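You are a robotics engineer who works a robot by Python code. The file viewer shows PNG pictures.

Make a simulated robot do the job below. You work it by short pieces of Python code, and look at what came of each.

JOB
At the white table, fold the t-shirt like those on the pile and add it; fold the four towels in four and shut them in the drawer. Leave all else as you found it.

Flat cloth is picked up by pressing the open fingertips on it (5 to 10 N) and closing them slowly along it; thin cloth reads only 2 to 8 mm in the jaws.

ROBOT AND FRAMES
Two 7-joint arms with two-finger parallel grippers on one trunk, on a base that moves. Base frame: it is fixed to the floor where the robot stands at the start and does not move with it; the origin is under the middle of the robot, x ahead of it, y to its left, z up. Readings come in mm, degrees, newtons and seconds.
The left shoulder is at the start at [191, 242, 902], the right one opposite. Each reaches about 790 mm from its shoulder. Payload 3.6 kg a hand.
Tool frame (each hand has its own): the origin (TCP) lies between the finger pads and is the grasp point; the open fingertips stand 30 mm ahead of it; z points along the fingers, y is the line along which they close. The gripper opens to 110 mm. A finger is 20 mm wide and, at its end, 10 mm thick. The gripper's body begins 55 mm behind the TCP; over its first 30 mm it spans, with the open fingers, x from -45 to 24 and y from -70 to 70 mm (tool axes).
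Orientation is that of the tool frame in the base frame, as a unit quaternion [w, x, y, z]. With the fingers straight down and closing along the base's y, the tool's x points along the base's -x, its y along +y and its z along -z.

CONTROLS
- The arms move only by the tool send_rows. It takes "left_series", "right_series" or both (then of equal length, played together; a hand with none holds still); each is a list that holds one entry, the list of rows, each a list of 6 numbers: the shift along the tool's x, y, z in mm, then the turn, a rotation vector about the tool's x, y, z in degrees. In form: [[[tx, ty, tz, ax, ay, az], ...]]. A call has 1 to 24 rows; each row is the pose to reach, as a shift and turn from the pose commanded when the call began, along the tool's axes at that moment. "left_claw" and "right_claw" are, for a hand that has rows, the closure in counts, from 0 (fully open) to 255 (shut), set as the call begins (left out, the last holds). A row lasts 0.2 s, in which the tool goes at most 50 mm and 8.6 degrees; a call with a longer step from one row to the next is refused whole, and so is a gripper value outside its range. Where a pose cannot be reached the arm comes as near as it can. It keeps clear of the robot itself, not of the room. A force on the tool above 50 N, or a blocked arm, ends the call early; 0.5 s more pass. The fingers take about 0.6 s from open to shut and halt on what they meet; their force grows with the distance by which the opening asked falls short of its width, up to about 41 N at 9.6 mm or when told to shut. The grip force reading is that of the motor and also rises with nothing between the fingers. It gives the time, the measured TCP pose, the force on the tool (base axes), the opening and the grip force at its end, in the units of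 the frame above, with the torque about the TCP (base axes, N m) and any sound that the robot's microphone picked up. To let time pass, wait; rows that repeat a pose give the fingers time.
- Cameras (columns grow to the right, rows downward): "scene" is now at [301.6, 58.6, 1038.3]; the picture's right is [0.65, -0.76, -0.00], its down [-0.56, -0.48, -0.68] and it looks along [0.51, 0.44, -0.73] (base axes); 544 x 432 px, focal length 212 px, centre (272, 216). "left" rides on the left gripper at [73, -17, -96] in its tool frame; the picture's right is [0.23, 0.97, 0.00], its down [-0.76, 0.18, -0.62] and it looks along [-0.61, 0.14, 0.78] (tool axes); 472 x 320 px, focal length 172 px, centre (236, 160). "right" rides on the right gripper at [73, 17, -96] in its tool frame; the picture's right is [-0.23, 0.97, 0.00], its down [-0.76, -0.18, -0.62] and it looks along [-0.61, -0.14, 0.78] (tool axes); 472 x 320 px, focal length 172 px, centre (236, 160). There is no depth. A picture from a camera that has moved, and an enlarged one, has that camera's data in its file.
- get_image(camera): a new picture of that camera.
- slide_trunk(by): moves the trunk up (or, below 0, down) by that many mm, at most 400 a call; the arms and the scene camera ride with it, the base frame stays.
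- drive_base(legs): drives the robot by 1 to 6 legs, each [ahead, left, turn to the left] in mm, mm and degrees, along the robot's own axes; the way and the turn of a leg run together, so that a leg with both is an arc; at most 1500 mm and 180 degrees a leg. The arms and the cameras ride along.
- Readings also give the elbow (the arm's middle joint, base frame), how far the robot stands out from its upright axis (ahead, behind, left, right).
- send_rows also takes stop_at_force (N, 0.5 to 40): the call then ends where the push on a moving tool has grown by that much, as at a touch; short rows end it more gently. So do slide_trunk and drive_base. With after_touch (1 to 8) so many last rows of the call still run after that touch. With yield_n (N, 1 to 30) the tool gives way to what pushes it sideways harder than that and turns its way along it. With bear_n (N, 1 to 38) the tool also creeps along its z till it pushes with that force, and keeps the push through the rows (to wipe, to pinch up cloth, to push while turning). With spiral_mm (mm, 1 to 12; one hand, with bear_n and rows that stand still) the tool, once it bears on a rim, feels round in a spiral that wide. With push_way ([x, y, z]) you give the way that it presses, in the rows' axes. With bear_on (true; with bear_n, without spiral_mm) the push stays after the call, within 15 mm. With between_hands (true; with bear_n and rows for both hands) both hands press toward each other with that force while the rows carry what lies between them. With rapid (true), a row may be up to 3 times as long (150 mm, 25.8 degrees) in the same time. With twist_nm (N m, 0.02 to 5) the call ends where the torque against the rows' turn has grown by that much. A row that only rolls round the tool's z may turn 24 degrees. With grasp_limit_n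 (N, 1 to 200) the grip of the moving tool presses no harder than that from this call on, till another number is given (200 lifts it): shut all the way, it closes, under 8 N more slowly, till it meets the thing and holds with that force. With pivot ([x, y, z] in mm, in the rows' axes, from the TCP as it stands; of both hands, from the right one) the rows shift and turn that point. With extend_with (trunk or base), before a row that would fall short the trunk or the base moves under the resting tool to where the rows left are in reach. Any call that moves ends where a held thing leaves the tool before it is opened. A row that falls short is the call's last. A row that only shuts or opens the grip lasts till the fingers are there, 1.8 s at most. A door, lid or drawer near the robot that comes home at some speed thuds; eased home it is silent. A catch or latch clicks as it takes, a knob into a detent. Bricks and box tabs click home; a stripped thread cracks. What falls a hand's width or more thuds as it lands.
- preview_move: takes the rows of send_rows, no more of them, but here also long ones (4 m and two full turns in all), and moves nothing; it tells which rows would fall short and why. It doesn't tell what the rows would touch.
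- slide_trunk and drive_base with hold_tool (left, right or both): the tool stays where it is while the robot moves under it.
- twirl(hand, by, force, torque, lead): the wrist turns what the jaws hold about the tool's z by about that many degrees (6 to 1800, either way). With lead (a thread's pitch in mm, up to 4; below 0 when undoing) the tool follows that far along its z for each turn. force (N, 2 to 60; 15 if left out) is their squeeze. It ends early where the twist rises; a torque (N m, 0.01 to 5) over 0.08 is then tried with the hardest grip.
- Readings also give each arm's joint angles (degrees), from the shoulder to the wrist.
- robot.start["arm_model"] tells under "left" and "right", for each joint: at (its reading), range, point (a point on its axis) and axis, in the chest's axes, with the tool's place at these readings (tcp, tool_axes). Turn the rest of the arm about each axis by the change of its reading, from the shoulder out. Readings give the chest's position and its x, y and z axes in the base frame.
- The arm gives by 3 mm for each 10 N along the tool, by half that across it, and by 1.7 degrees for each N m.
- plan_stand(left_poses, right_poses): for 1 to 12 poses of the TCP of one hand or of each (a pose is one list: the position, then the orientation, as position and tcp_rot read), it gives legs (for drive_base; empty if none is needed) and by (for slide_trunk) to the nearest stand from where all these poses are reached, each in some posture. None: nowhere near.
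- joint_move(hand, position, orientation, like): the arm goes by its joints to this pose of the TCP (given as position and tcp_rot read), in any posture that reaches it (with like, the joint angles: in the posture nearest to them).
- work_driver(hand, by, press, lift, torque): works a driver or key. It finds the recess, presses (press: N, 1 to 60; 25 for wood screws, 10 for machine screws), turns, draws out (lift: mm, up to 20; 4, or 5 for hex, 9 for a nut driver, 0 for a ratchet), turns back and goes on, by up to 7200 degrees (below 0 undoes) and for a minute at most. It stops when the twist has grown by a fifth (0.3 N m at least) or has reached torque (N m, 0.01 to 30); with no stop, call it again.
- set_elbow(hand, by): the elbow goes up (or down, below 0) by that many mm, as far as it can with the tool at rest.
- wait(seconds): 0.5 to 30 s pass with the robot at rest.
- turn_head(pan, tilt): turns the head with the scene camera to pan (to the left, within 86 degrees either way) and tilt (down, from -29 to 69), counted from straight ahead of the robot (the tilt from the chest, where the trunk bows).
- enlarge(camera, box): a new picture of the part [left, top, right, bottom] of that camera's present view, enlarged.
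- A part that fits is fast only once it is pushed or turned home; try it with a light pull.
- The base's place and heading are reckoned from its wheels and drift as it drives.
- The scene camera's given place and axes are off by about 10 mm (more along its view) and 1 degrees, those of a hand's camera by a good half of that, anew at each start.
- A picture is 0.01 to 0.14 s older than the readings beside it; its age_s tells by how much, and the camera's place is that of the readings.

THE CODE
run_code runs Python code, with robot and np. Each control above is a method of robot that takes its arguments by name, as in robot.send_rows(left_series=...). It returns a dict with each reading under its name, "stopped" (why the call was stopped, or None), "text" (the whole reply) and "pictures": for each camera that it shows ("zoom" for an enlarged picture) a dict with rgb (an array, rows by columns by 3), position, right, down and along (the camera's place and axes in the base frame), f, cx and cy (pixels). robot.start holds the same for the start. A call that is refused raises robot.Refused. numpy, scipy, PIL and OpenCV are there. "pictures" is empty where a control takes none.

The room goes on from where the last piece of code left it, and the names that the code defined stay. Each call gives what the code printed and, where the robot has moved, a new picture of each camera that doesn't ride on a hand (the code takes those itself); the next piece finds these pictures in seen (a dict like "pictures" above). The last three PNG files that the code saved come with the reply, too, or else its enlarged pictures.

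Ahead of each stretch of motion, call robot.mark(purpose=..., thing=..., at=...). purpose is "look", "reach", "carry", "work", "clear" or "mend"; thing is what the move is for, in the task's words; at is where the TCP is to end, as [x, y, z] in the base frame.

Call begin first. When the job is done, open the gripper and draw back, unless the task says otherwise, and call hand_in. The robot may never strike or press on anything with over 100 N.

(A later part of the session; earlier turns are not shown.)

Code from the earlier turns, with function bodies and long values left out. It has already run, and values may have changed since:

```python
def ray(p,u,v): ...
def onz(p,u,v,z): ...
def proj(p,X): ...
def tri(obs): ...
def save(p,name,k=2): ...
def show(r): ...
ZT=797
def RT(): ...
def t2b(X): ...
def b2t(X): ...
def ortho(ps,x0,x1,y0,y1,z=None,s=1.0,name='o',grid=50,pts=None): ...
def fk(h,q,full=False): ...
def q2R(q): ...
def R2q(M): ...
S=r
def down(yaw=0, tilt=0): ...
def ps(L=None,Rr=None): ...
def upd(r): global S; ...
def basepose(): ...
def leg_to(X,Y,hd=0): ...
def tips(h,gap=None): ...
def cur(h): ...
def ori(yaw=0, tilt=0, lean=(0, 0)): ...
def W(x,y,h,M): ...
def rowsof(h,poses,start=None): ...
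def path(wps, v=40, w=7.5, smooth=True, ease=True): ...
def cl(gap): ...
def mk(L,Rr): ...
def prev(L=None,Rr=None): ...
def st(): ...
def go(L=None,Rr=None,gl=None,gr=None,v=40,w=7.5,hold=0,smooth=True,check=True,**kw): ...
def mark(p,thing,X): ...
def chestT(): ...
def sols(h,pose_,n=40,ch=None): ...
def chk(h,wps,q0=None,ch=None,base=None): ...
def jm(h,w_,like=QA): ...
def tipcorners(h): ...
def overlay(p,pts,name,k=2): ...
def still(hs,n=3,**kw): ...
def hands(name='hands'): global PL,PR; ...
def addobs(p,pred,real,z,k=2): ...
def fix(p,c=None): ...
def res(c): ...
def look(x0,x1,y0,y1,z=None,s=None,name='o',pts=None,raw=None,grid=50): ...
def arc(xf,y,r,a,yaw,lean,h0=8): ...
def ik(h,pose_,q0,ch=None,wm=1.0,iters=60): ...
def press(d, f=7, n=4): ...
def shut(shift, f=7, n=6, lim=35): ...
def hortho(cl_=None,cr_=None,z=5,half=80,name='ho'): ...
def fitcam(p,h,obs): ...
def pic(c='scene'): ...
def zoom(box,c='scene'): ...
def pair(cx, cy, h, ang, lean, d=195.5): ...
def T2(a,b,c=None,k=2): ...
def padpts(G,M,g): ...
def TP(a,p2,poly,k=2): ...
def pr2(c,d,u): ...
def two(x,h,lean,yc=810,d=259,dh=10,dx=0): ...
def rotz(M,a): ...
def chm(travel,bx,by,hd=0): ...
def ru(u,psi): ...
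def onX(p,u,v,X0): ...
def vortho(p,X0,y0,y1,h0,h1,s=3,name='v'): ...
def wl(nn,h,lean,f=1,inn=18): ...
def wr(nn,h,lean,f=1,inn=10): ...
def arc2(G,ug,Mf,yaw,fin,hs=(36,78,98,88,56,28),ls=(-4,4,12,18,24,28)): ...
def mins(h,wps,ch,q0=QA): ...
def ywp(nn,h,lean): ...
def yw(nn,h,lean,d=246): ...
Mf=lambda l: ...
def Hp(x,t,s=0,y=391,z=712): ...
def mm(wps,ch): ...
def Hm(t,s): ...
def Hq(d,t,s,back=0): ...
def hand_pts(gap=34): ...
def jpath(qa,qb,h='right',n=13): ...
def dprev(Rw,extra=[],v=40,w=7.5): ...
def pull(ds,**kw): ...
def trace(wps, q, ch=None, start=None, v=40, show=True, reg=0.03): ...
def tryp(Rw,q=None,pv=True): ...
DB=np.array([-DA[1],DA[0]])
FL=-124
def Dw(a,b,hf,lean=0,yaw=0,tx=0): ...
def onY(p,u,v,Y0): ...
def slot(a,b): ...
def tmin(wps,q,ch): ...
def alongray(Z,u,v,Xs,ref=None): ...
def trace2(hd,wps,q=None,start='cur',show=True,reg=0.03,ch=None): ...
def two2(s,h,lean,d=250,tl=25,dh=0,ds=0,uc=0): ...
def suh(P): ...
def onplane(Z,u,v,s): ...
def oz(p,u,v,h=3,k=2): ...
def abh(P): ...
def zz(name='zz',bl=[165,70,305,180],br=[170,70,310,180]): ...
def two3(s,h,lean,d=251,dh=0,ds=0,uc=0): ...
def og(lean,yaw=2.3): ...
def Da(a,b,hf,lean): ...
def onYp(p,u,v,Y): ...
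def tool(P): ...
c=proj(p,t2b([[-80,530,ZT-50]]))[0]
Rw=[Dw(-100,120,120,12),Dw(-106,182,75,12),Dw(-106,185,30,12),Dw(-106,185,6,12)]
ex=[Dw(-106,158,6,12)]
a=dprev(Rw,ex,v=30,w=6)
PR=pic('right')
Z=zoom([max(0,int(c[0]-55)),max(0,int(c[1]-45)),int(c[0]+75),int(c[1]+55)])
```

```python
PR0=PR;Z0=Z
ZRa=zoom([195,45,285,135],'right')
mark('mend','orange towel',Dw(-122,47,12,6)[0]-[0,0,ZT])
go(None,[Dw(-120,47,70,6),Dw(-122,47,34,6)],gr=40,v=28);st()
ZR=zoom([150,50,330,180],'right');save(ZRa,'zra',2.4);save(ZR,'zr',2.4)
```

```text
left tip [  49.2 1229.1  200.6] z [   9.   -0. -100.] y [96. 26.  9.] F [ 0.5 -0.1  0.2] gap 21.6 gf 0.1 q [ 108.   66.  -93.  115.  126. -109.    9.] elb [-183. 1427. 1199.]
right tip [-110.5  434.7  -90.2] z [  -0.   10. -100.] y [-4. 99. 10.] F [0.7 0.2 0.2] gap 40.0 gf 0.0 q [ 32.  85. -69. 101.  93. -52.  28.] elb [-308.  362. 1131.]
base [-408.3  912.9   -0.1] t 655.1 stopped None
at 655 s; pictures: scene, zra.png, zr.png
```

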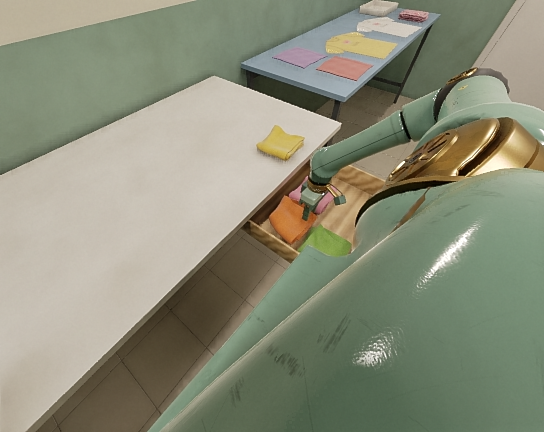

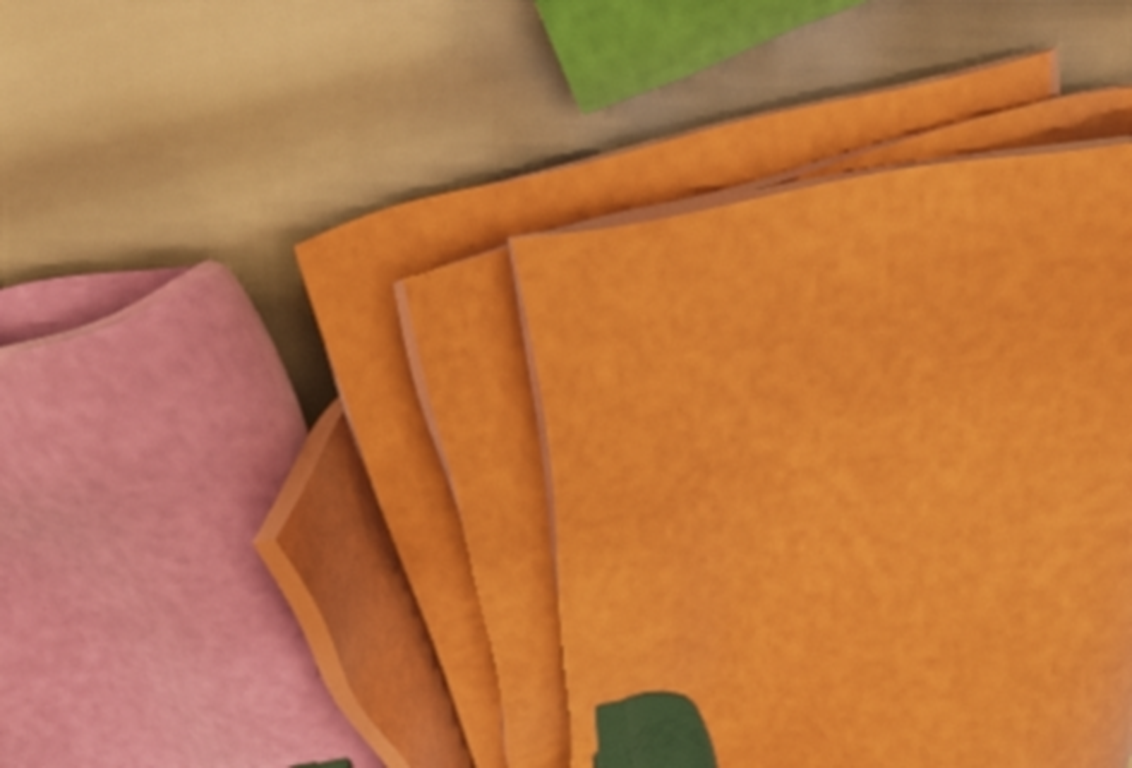

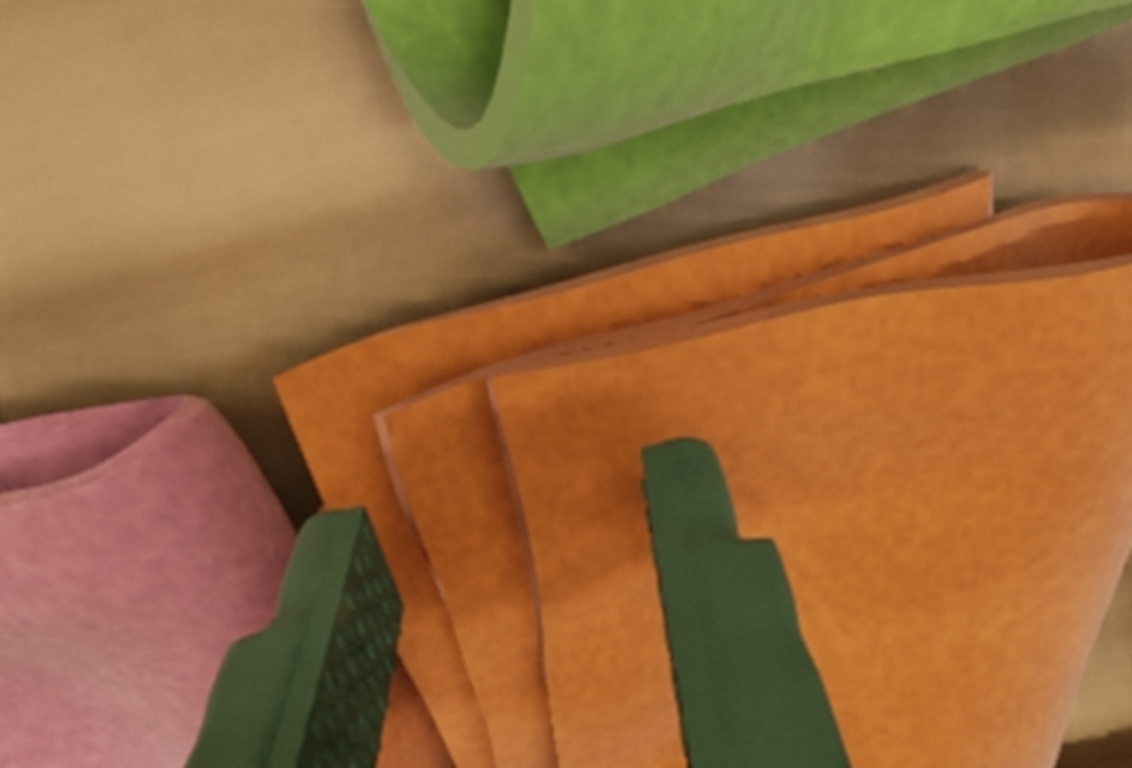

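```python
for nm,pts,hh in [('c3',[(274,379),(322,508),(400,660),(455,765)],5),('c2',[(376,413),(410,525),(455,630),(490,760)],9),('c1',[(490,378),(520,500),(540,620),(552,760)],13)]:
    print(nm,[tuple(abh(oz(ZR,u,v,FL+hh,k=2.4))[:2]) for u,v in pts])
for nm,a_,b_ in [('c1',(679,391),(490,378)),('c2',(694,367),(380,414)),('c3',(723,364),(274,379))]:
    X,e=T2((Z0,*a_),(ZR,b_[0]/1.2,b_[1]/1.2));print(nm,abh(X),e)
print(abh(cur('right')[0]-[0,0,ZT]))
```

```text
c3 [(np.float64(-143.8), np.float64(14.9)), (np.float64(-119.4), np.float64(13.8)), (np.float64(-82.9), np.float64(16.2)), (np.float64(-52.0), np.float64(18.4))]
c2 [(np.float64(-135.4), np.float64(29.4)), (np.float64(-113.8), np.float64(28.2)), (np.float64(-89.5), np.float64(29.3)), (np.float64(-54.6), np.float64(26.8))]
c1 [(np.float64(-137.7), np.float64(49.1)), (np.float64(-115.3), np.float64(48.3)), (np.float64(-89.7), np.float64(45.7)), (np.float64(-54.2), np.float64(39.8))]
c1 [-137.5   49.1   12.7] [0.1 0.1]
c2 [-134.3   29.7    6.2] [0.4 0.4]
c3 [-140.9   12.6   -5.1] [0.7 0.7]
[-121.7   47.6   33.8]
at 655 s; pictures: none, as the robot has not moved
```

```python
Pq=[Dw(-118,45.5,h_,5.5) for h_ in (26,20,16,13,11,9,7,5)]
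upd(robot.send_rows(right_series=[rowsof('right',Pq)],stop_at_force=1.5));st();print(abh(cur('right')[0]-[0,0,ZT]))
ZR=zoom([170,70,310,180],'right');save(ZR,'zr',2.4)
```

```text
left tip [  49.1 1229.1  200.6] z [   9.   -0. -100.] y [96. 26.  9.] F [0.3 0.  0.2] gap 21.6 gf 0.0 q [ 108.   66.  -93.  115.  126. -109.    9.] elb [-183. 1427. 1199.]
right tip [-106.7  432.9 -113.7] z [  -0.   10. -100.] y [-4. 99. 10.] F [0.7 0.1 1.6] gap 40.0 gf 0.2 q [ 35.  81. -74.  97.  93. -50.  26.] elb [-299.  365. 1114.]
base [-408.3  912.9   -0.1] t 657.3 stopped stopped in row 8 (right hand): the force on the tool changed by as much as was asked; the commanded pose now lies on the row's line, as far along as the tool got
[-118.    45.7   10.3]
at 657 s; pictures: scene, zr.png
```

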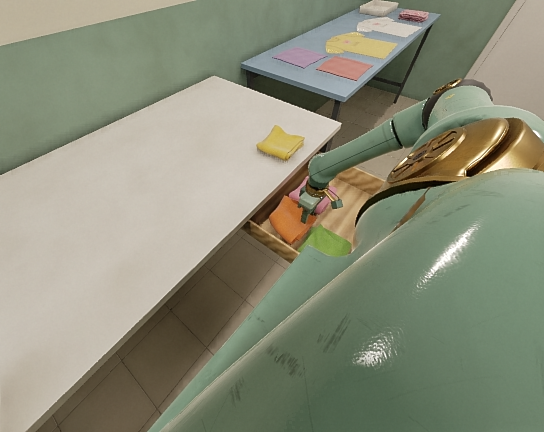

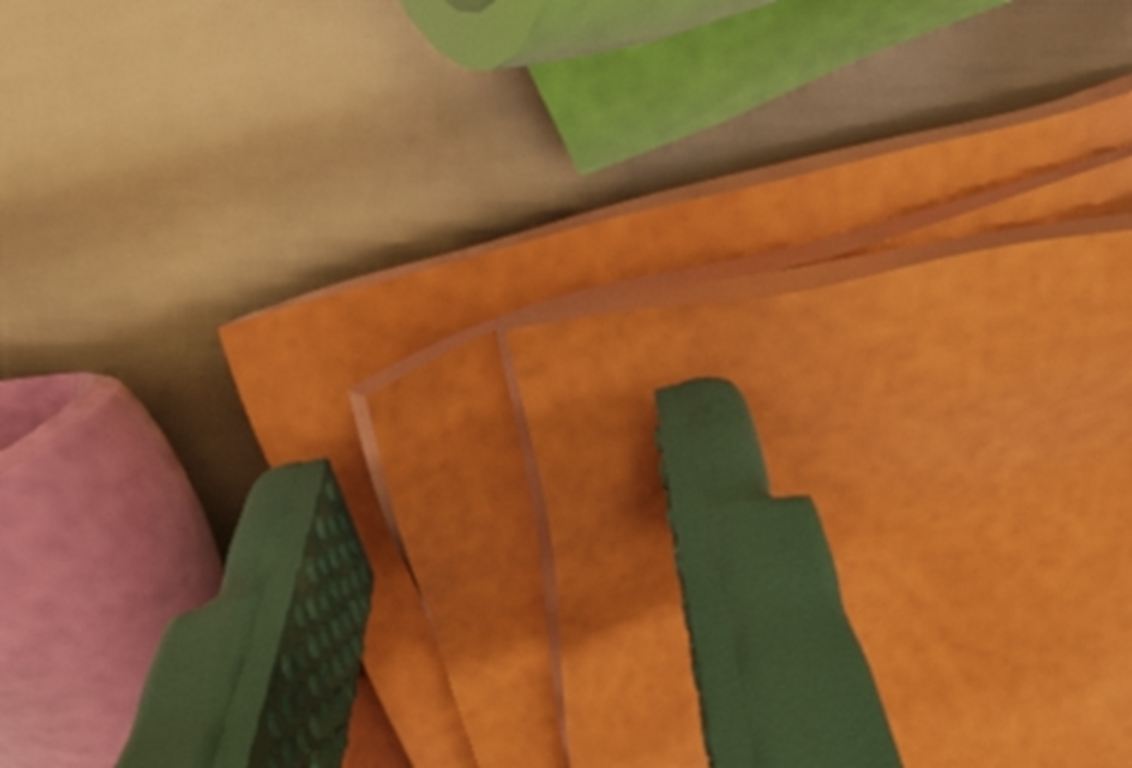

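```python
pc,Mc=cur('right');inner=pc+Mc[:,1]*20
M8=Dw(0,0,0,8.5)[1];c8=inner-M8[:,1]*20+[0,0,-0.3]
upd(robot.send_rows(right_series=[rowsof('right',[(c8,M8)]*2)]));print(S['right_wrist_force'],abh(cur('right')[0]-[0,0,ZT]))
Pq=[(c8+np.array([*DB[:2],0.06])*17*min(1,(i+1)/3),M8) for i in range(6)]
upd(robot.send_rows(right_series=[rowsof('right',Pq)],right_claw=255,grasp_limit_n=35));st();print(abh(cur('right')[0]-[0,0,ZT]))
ZR=zoom([150,50,330,180],'right');save(ZR,'zr',2.4)
Z=zoom([max(0,int(c[0]-45)),max(0,int(c[1]-40)),int(c[0]+55),int(c[1]+40)]);save(Z,'z',2)
```

```text
[0.2, 0.3, 1.8] [-117.9   45.7    9.9]
left tip [  49.  1229.7  200.6] z [   9.   -0. -100.] y [96. 26.  9.] F [ 0.4 -0.1  0.2] gap 21.6 gf 0.0 q [ 108.   66.  -93.  115.  126. -109.    9.] elb [-183. 1427. 1199.]
right tip [-106.9  450.7 -113. ] z [ -0.  15. -99.] y [-3. 99. 15.] F [1.4 0.7 4.8] gap 5.1 gf 30.3 q [ 35.  81. -74.  98.  95. -49.  26.] elb [-298.  366. 1113.]
base [-408.3  912.9   -0.1] t 659.3 stopped None
[-117.4   63.5   11. ]
at 659 s; pictures: scene, zr.png, z.png
```

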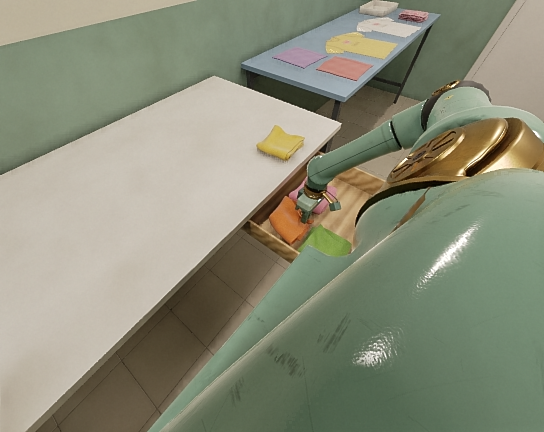

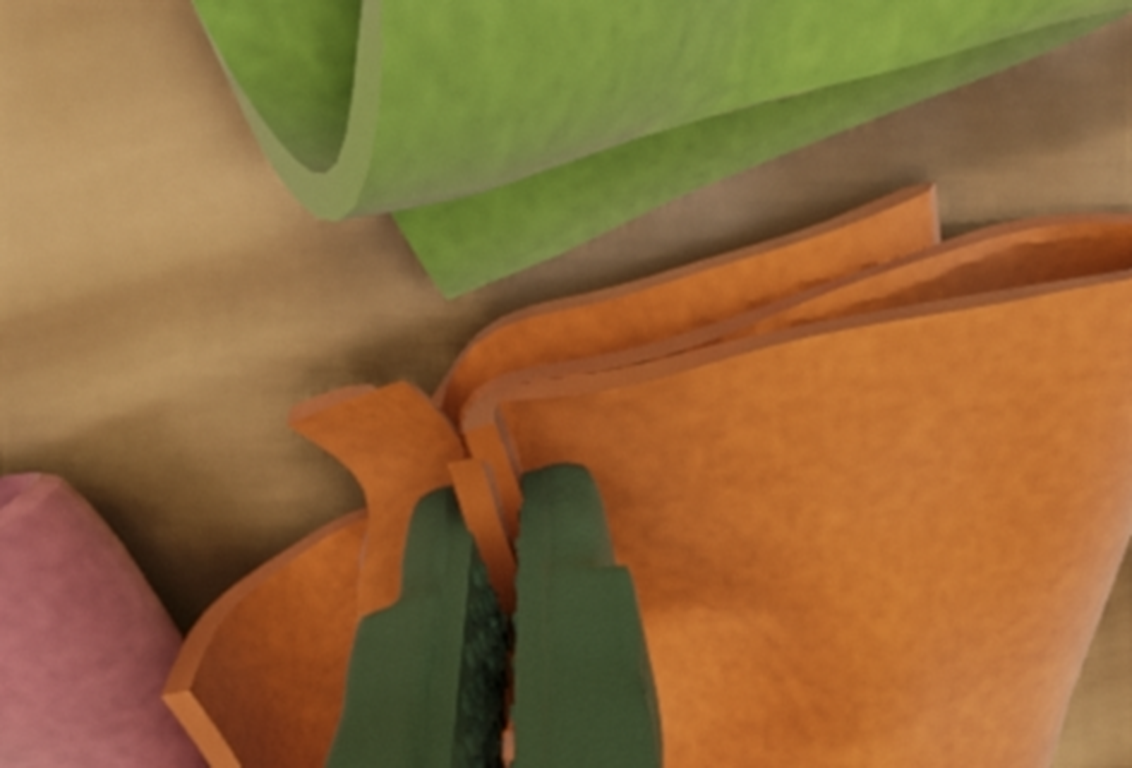

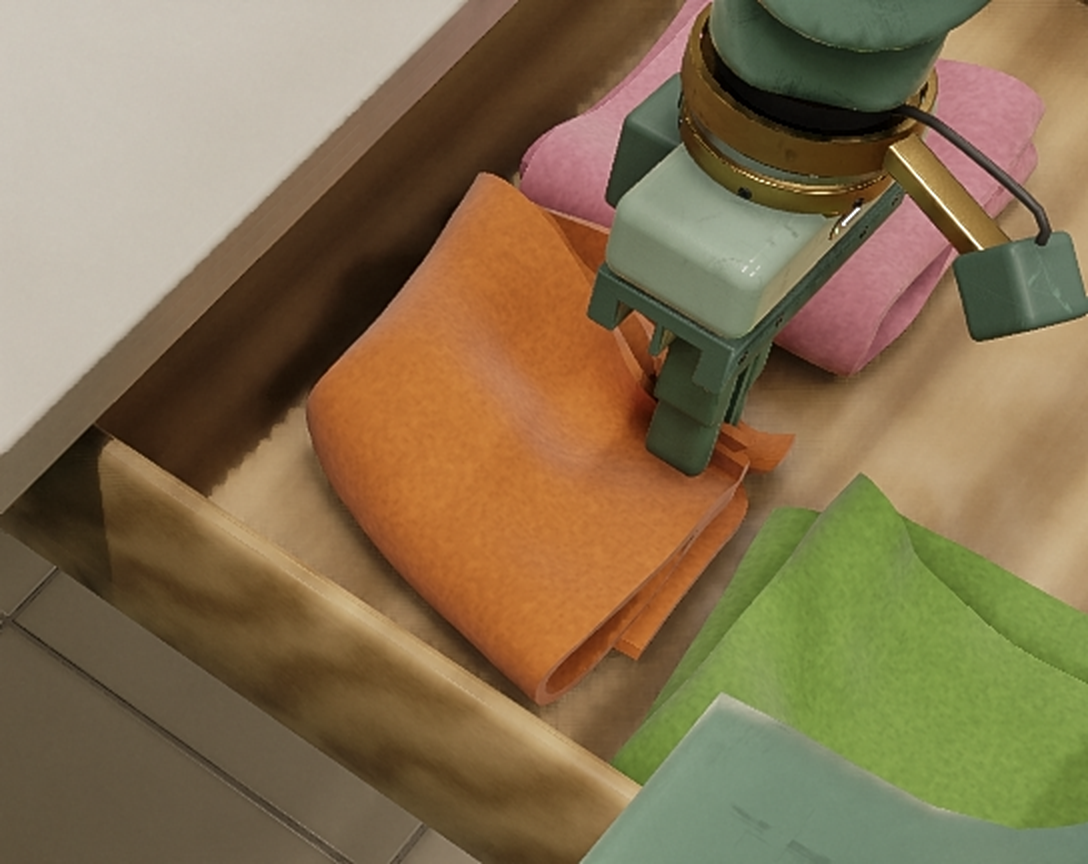

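```python
go(None,[Dw(-117,63,32,10),Dw(-117,59,62,16)],v=18);st()
ZR=zoom([110,20,370,200],'right');save(ZR,'zr',2.4)
Z=zoom([max(0,int(c[0]-45)),max(0,int(c[1]-40)),int(c[0]+55),int(c[1]+40)]);save(Z,'z',2)
```

```text
left tip [  49.2 1229.2  200.7] z [   9.   -0. -100.] y [96. 26.  9.] F [0.3 0.  0.2] gap 21.6 gf 0.1 q [ 108.   66.  -93.  115.  126. -109.    9.] elb [-183. 1427. 1199.]
right tip [-106.8  444.8  -64.3] z [ -1.  27. -96.] y [-4. 96. 27.] F [ 1.1  0.2 -0.3] gap 4.6 gf 41.0 q [ 36.  88. -71.  99. 114. -53.  12.] elb [-312.  359. 1145.]
base [-408.3  912.9   -0.1] t 661.2 stopped None
at 661 s; pictures: scene, zr.png, z.png
```

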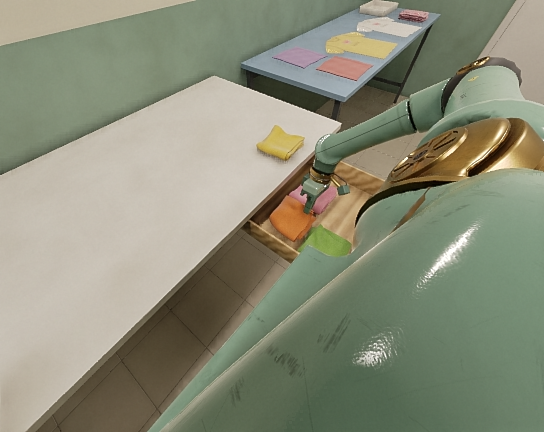

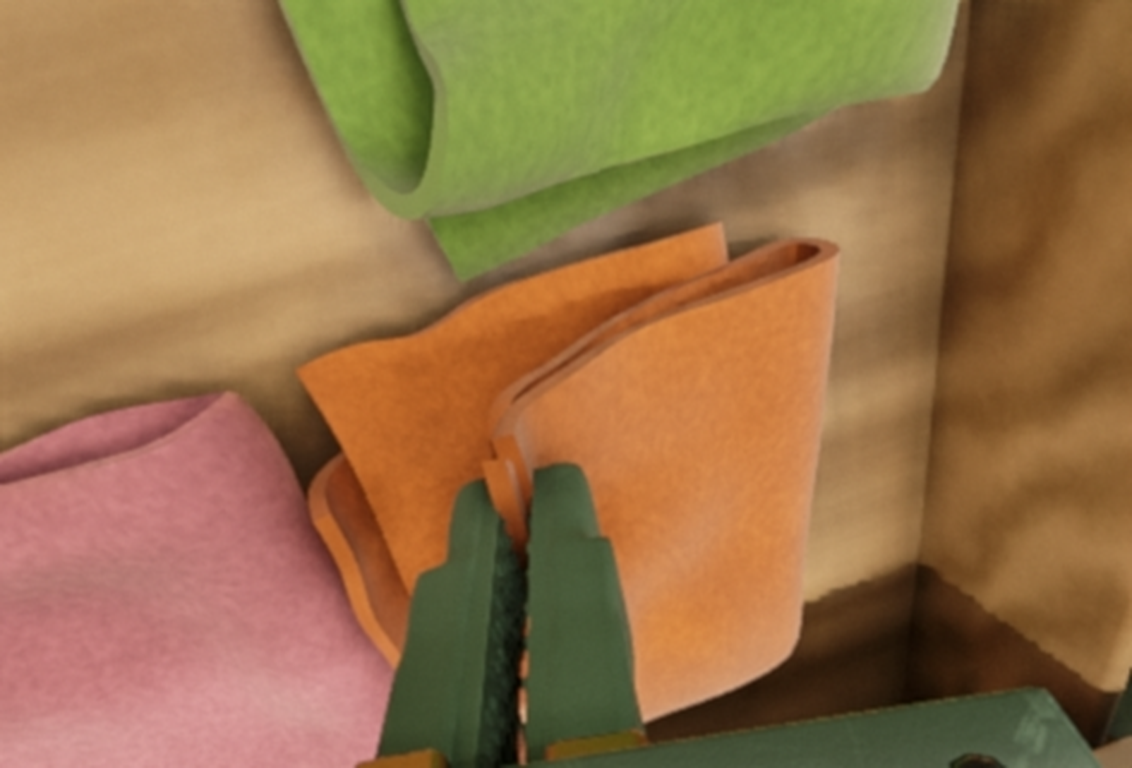

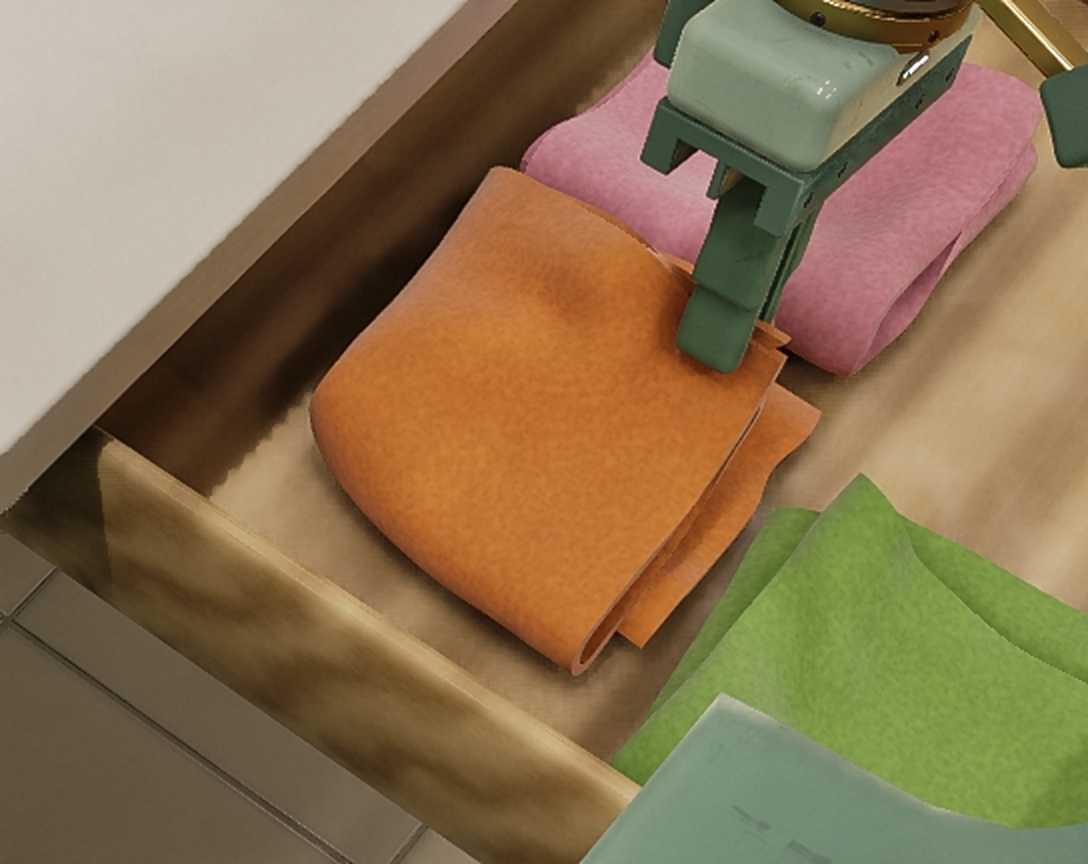

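```python
go(None,[Dw(-117,51,58,20),Dw(-117,44,42,27),Dw(-117,41,23,33)],v=16,w=5);st()
ZR=zoom([110,20,370,200],'right');save(ZR,'zr',2.4)
Z=zoom([max(0,int(c[0]-45)),max(0,int(c[1]-40)),int(c[0]+55),int(c[1]+40)]);save(Z,'z',2)
```

```text
left tip [  49.2 1229.4  200.8] z [   9.   -0. -100.] y [96. 26.  9.] F [0.2 0.  0.4] gap 21.6 gf 0.0 q [ 108.   66.  -93.  115.  126. -109.    9.] elb [-183. 1427. 1199.]
right tip [-105.6  429.5 -101.6] z [ -2.  55. -84.] y [-4. 84. 55.] F [0.6 0.  0.4] gap 4.6 gf 41.0 q [ 32.  76. -70.  70. 150. -68. -20.] elb [-290.  373. 1090.]
base [-408.3  912.9   -0.1] t 662.7 stopped None
at 663 s; pictures: scene, zr.png, z.png
```

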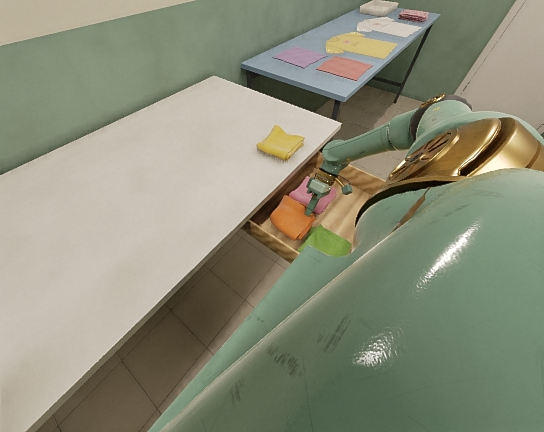

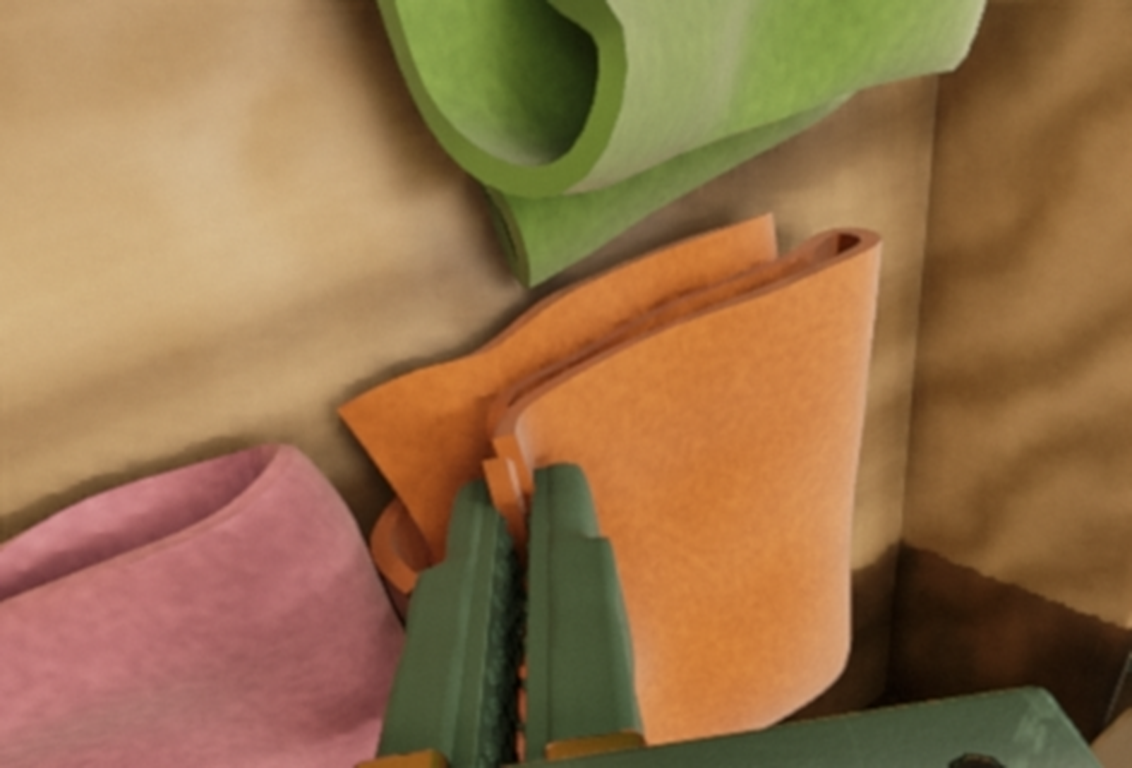

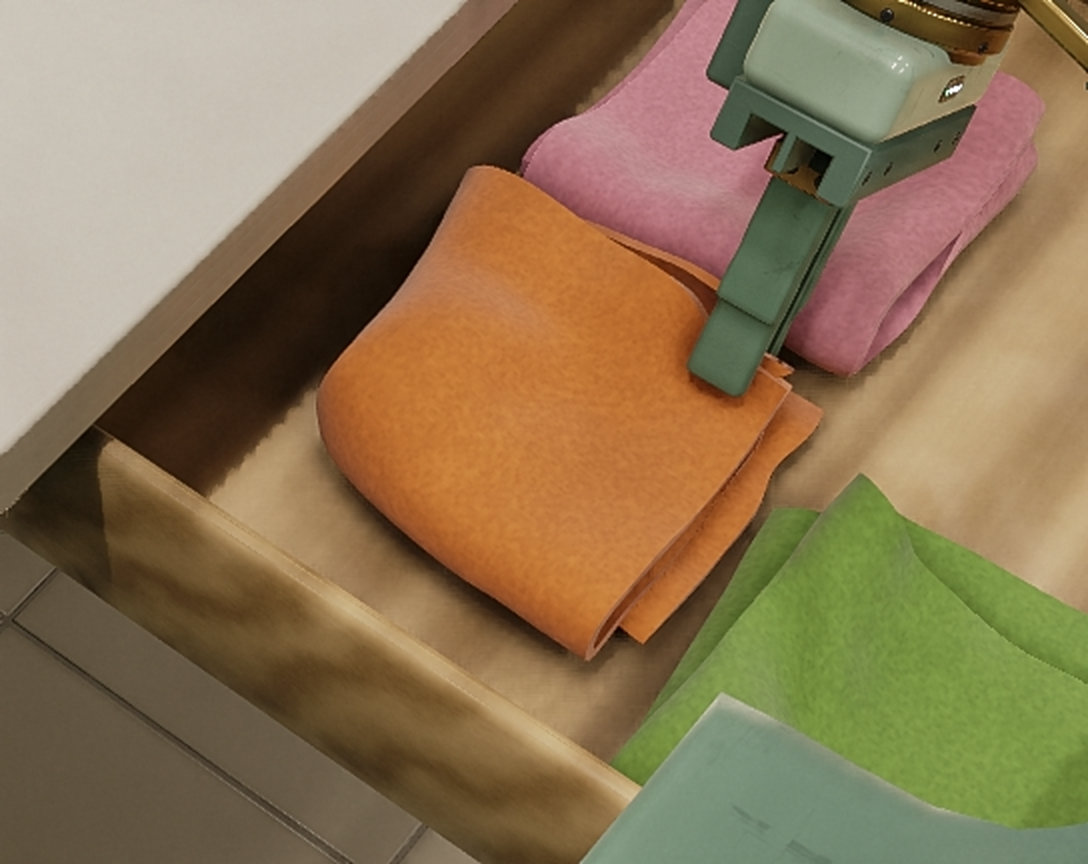

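```python
pr,Mr=cur('right')
mark('clear','orange towel',Dw(-110,10,130,10)[0]-[0,0,ZT])
upd(robot.send_rows(right_series=[[[0,1,-2,0,0,0],[0,2,-4,0,0,0],[0,3,-6,0,0,0]]],right_claw=cl(20)))
go(None,[(pr-Mr[:,2]*30+Mr[:,1]*4,Mr),(pr-Mr[:,2]*55+Mr[:,1]*8,rotz(ori(0,0,(0,26)),2.3)),Dw(-105,5,135,8)],v=24,w=6);st()
ZR=zoom([150,20,350,180],'right');save(ZR,'zr',2.4)
Z=zoom([max(0,int(c[0]-45)),max(0,int(c[1]-40)),int(c[0]+55),int(c[1]+40)]);save(Z,'z',2)
```

```text
left tip [  49.3 1229.2  200.6] z [   9.   -0. -100.] y [96. 26.  9.] F [ 0.2 -0.   0.3] gap 21.6 gf 0.0 q [ 108.   66.  -93.  115.  126. -109.    9.] elb [-183. 1427. 1199.]
right tip [-91.8 392.   10.5] z [ -1.  14. -99.] y [-4. 99. 14.] F [ 0.9 -0.   0. ] gap 19.8 gf 0.0 q [ 37.  96. -63. 102. 115. -65.  18.] elb [-330.  357. 1189.]
base [-408.3  912.9   -0.1] t 665.5 stopped None
at 665 s; pictures: scene, zr.png, z.png
```

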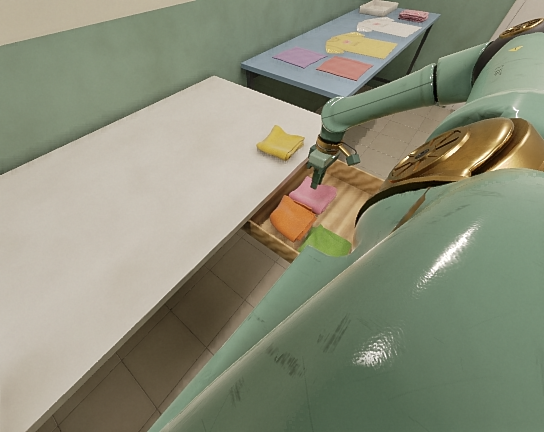

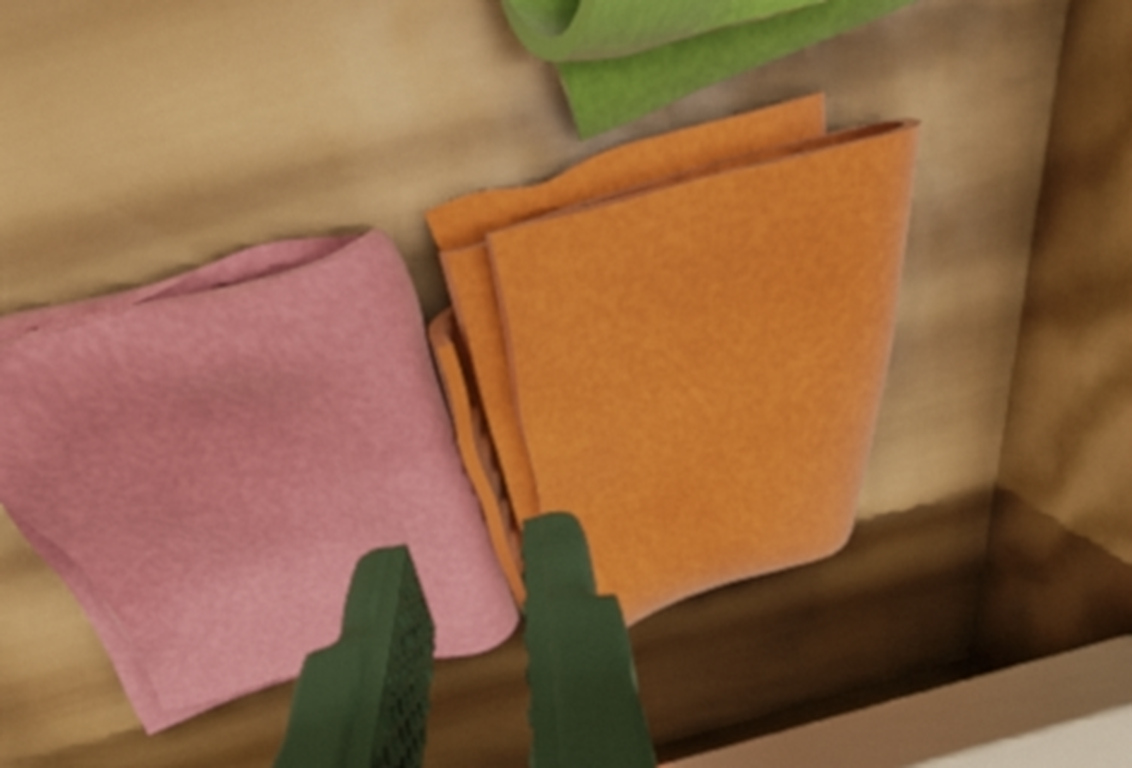

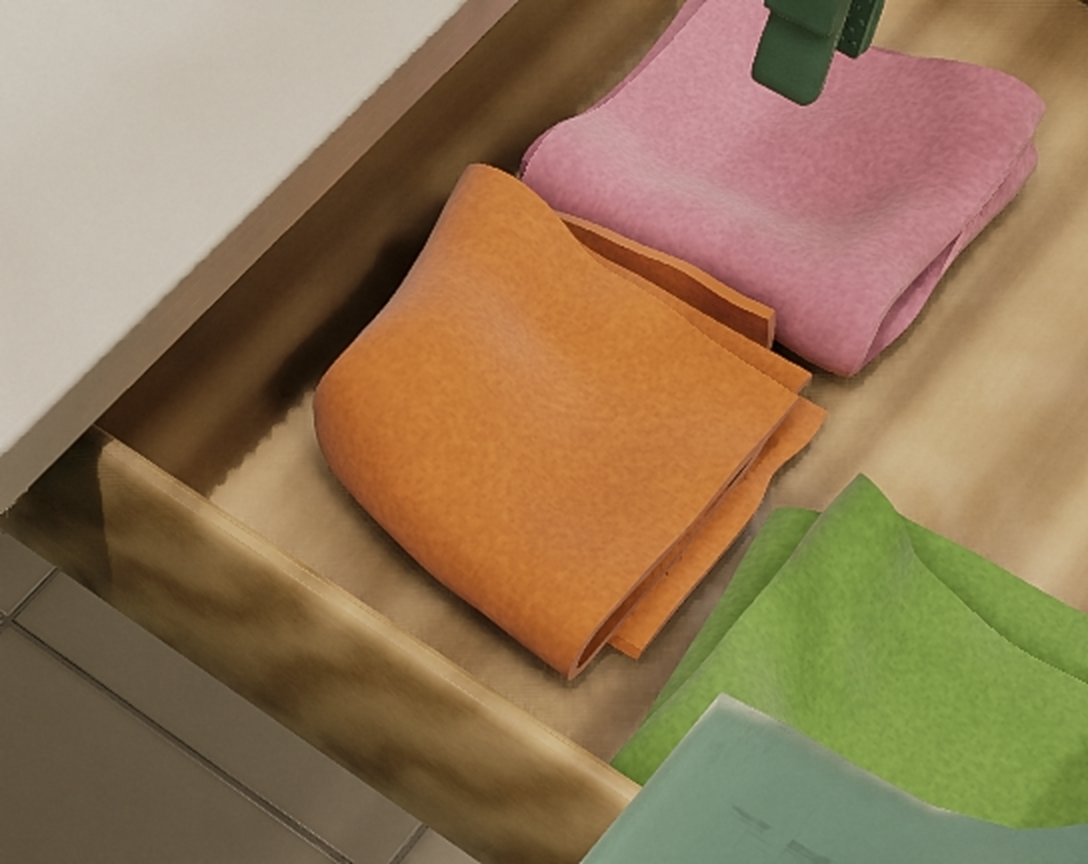

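```python
for nm,a_,b_ in [('c1',(798,399),(488,235)),('c2',(810,374),(440,251)),('c3',(827,410),(426,213)),('c4',(771,312),(437,342)),('near',(570,678),(920,121))]:
    X,e=T2((Z,*a_),(ZR,b_[0]/1.2,b_[1]/1.2));print(nm,abh(X),e)
Zy=look(-20,280,130,450,z=ZT+12,raw='raw')
look(-320,40,160,640,z=ZT+FL+12,name='o2')
```

```text
c1 [-137.    30.9   11.1] [0.1 0.1]
c2 [-135.    16.9    7.4] [1. 1.]
c3 [-143.6   16.1   -7. ] [0.5 0.5]
c4 [-113.4    9.2   16.3] [1.2 1.2]
near [-132.6  159.6    2.6] [0. 0.]
at 665 s; pictures: o.png, raw.png, o2.png
```

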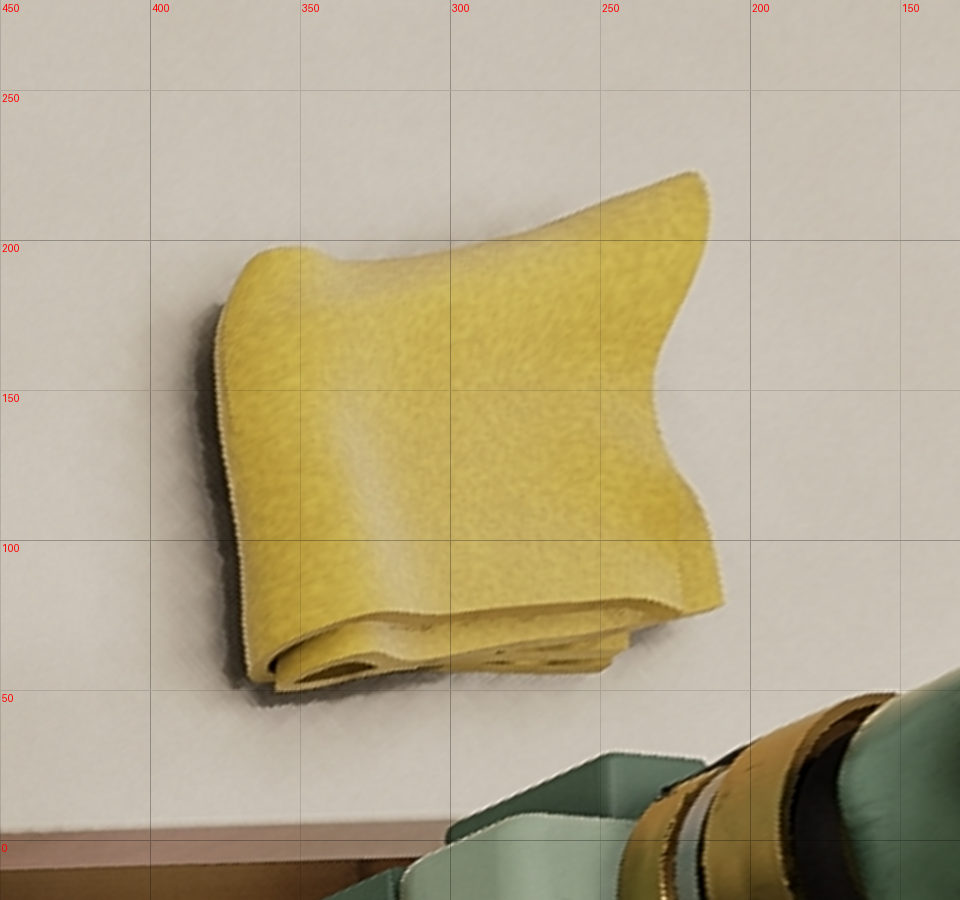

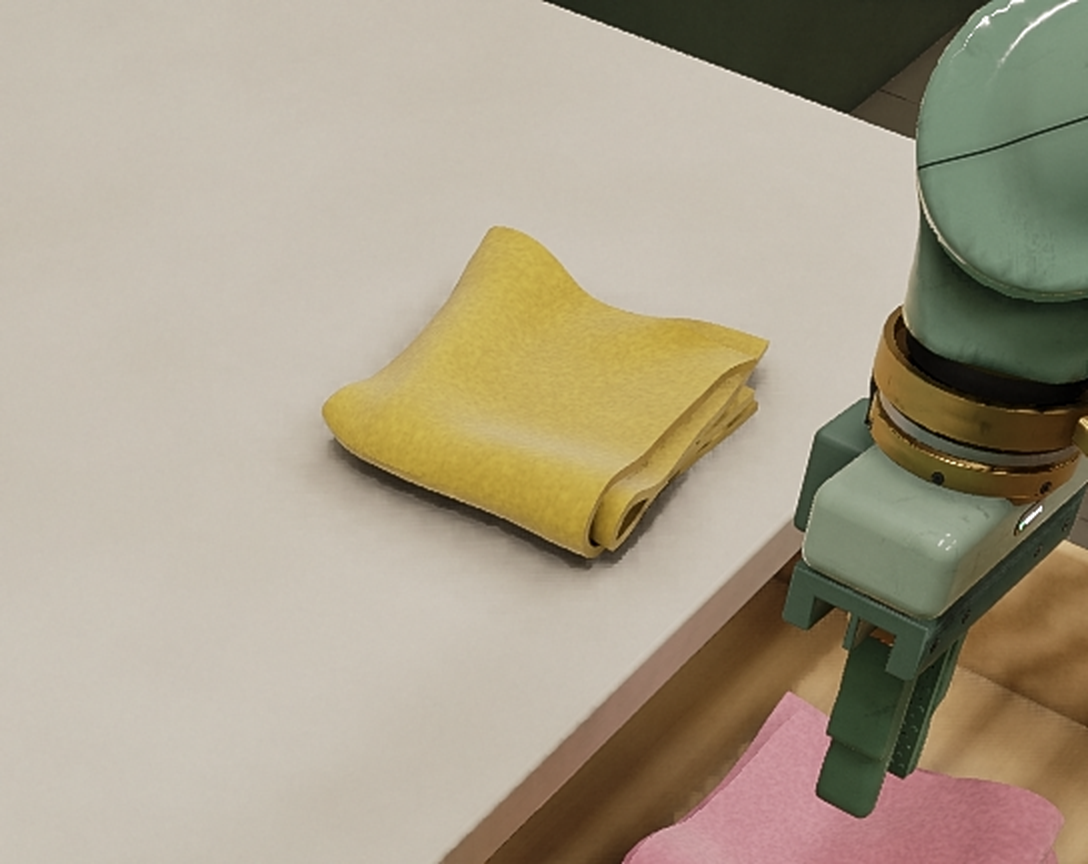

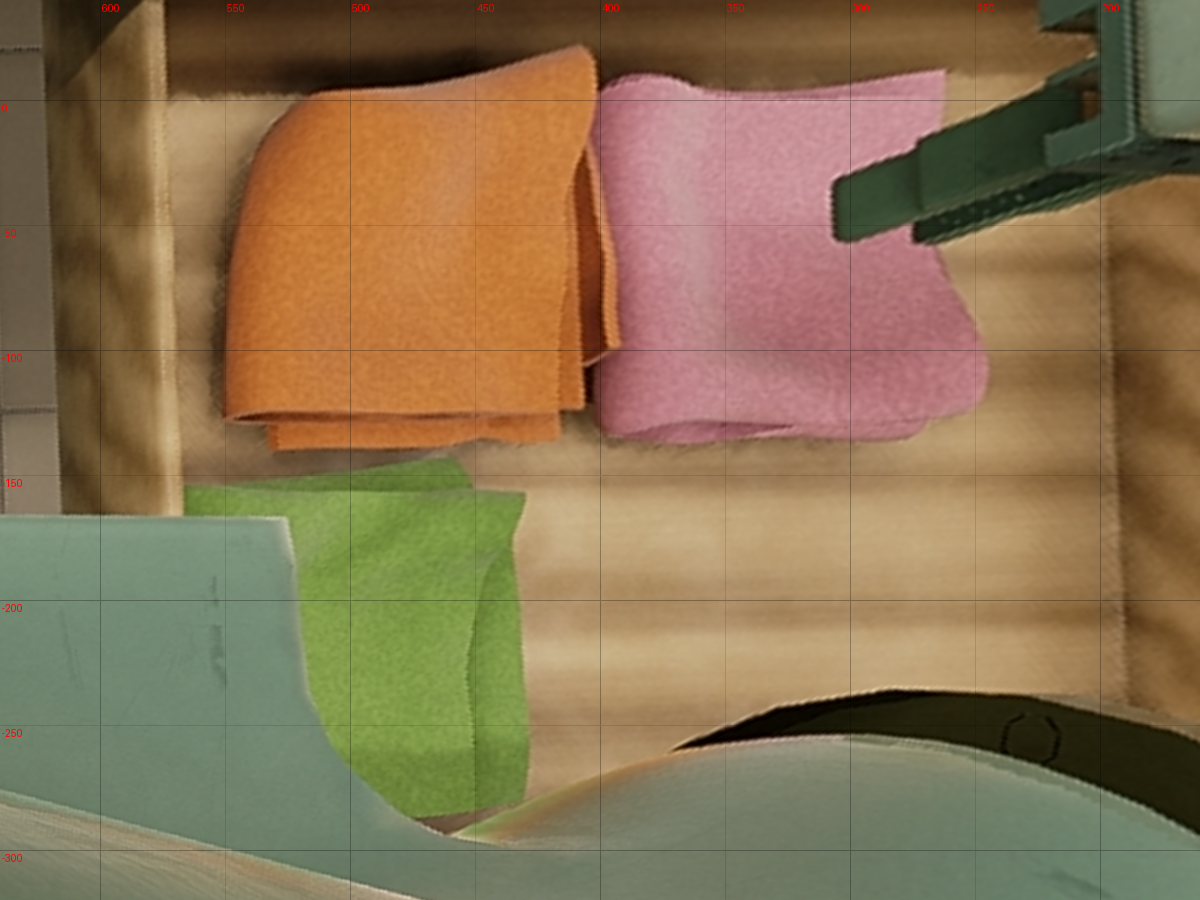

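```python
MY=rotz(ori(0,0,(0,-11)),-3)
Rw=[W(-50,385,62,rotz(ori(0,0,(0,2)),1)),W(50,365,90,rotz(ori(0,0,(0,-7)),-2)),W(112,355,72,MY)]
ex=[W(112,352,4,MY)]
trace2('right',Rw+ex);a=dprev(Rw,ex,v=38)
if 'every row' in a['text']:
    mark('reach','yellow towel',[112,352,4])
    go(None,Rw,gr=48,v=38);st()
    hortho(None,(125,300),z=14,half=115);PR=pic('right');save(PR,'r',2.4)
```

```text
r [-50. 385.  62.] m 41 e 0 [ 43.  93. -54. 102. 114. -82.  32.] elb [-320.  357. 1180.] wr [ -50.  377. 1079.]
r [ 50. 365.  90.] m 45 e 0 [  58.   72.  -51.   85.  107. -110.   46.] elb [-238.  379. 1116.] wr [  51.  392. 1105.]
r [112. 355.  72.] m 52 e 0 [  66.   58.  -53.   66.   97. -111.   41.] elb [-175.  417. 1092.] wr [ 114.  397. 1085.]
r [112. 352.   4.] m 56 e 0 [ 61.  54. -54.  58.  89. -99.  33.] elb [-169.  431. 1066.] wr [ 114.  394. 1017.]
every row is in reach
left tip [  49.3 1229.1  200.8] z [   9.   -0. -100.] y [96. 26.  9.] F [ 0.3 -0.1  0.2] gap 21.6 gf 0.1 q [ 108.   66.  -93.  115.  126. -109.    9.] elb [-183. 1427. 1199.]
right tip [111.6 355.   72.3] z [ -1. -19. -98.] y [  5.  98. -19.] F [ 0.8 -0.   0.6] gap 47.6 gf 0.0 q [  65.   58.  -51.   66.   97. -113.   41.] elb [-175.  417. 1090.]
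base [-408.3  912.9   -0.1] t 667.5 stopped None
at 667 s; pictures: scene, ho.png, r.png
```

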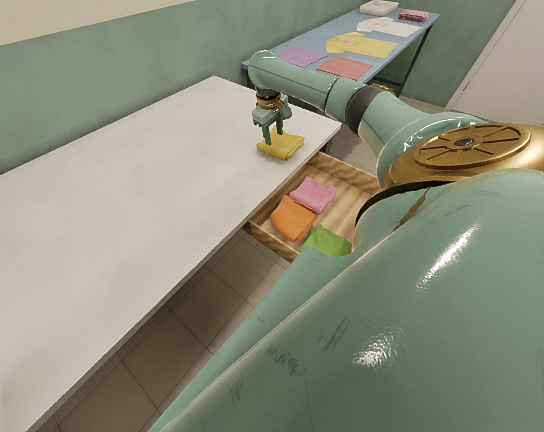

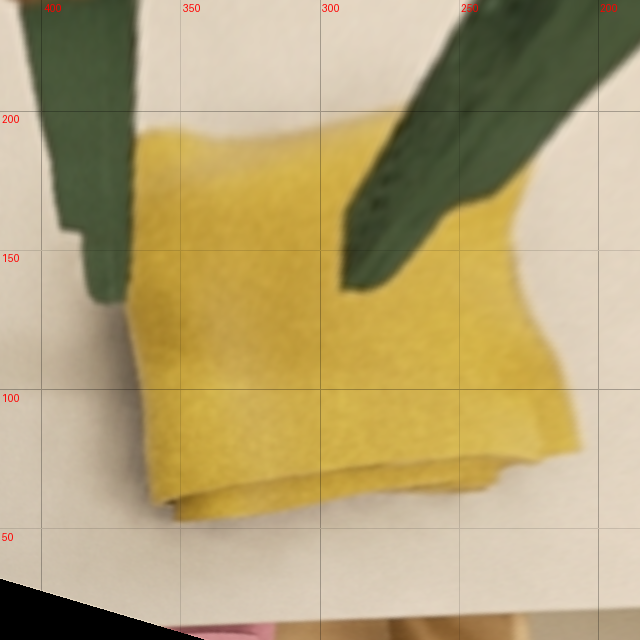

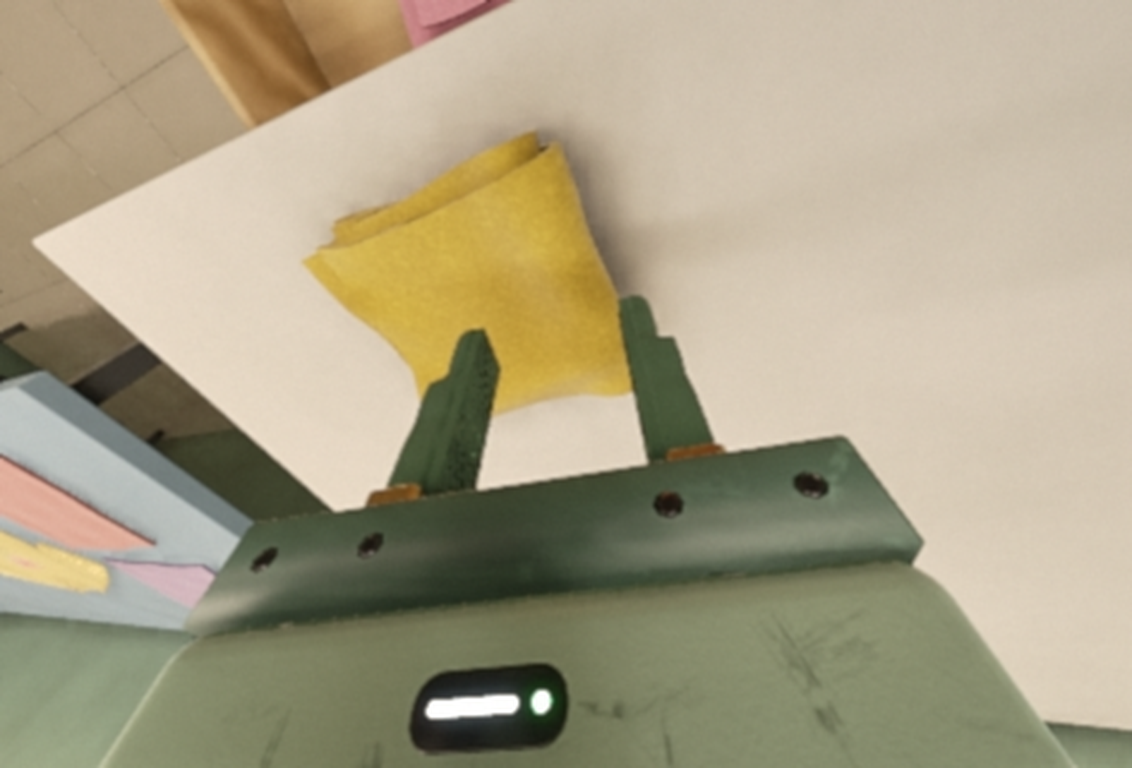

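```python
MY=rotz(ori(0,0,(0,-11)),-5)
go(None,[W(118,349,40,MY),W(118,348,14,MY)],v=25)
press({'right':W(118,347.5,10,MY)},f=7);st()
ZR=zoom([130,30,350,190],'right');save(ZR,'zr',2)
```

```text
left tip [  49.  1229.7  200.6] z [   9.   -0. -100.] y [96. 26.  9.] F [0.3 0.1 0.2] gap 21.6 gf 0.1 q [ 108.   66.  -93.  115.  126. -109.    9.] elb [-183. 1427. 1199.]
right tip [118.  347.4   8.3] z [ -1. -19. -98.] y [  9.  98. -19.] F [0.7 1.1 4.1] gap 47.6 gf 0.0 q [  61.   52.  -51.   55.   88. -100.   33.] elb [-162.  436. 1065.]
base [-408.3  912.9   -0.1] t 669.6 stopped None
at 670 s; pictures: scene, zr.png
```

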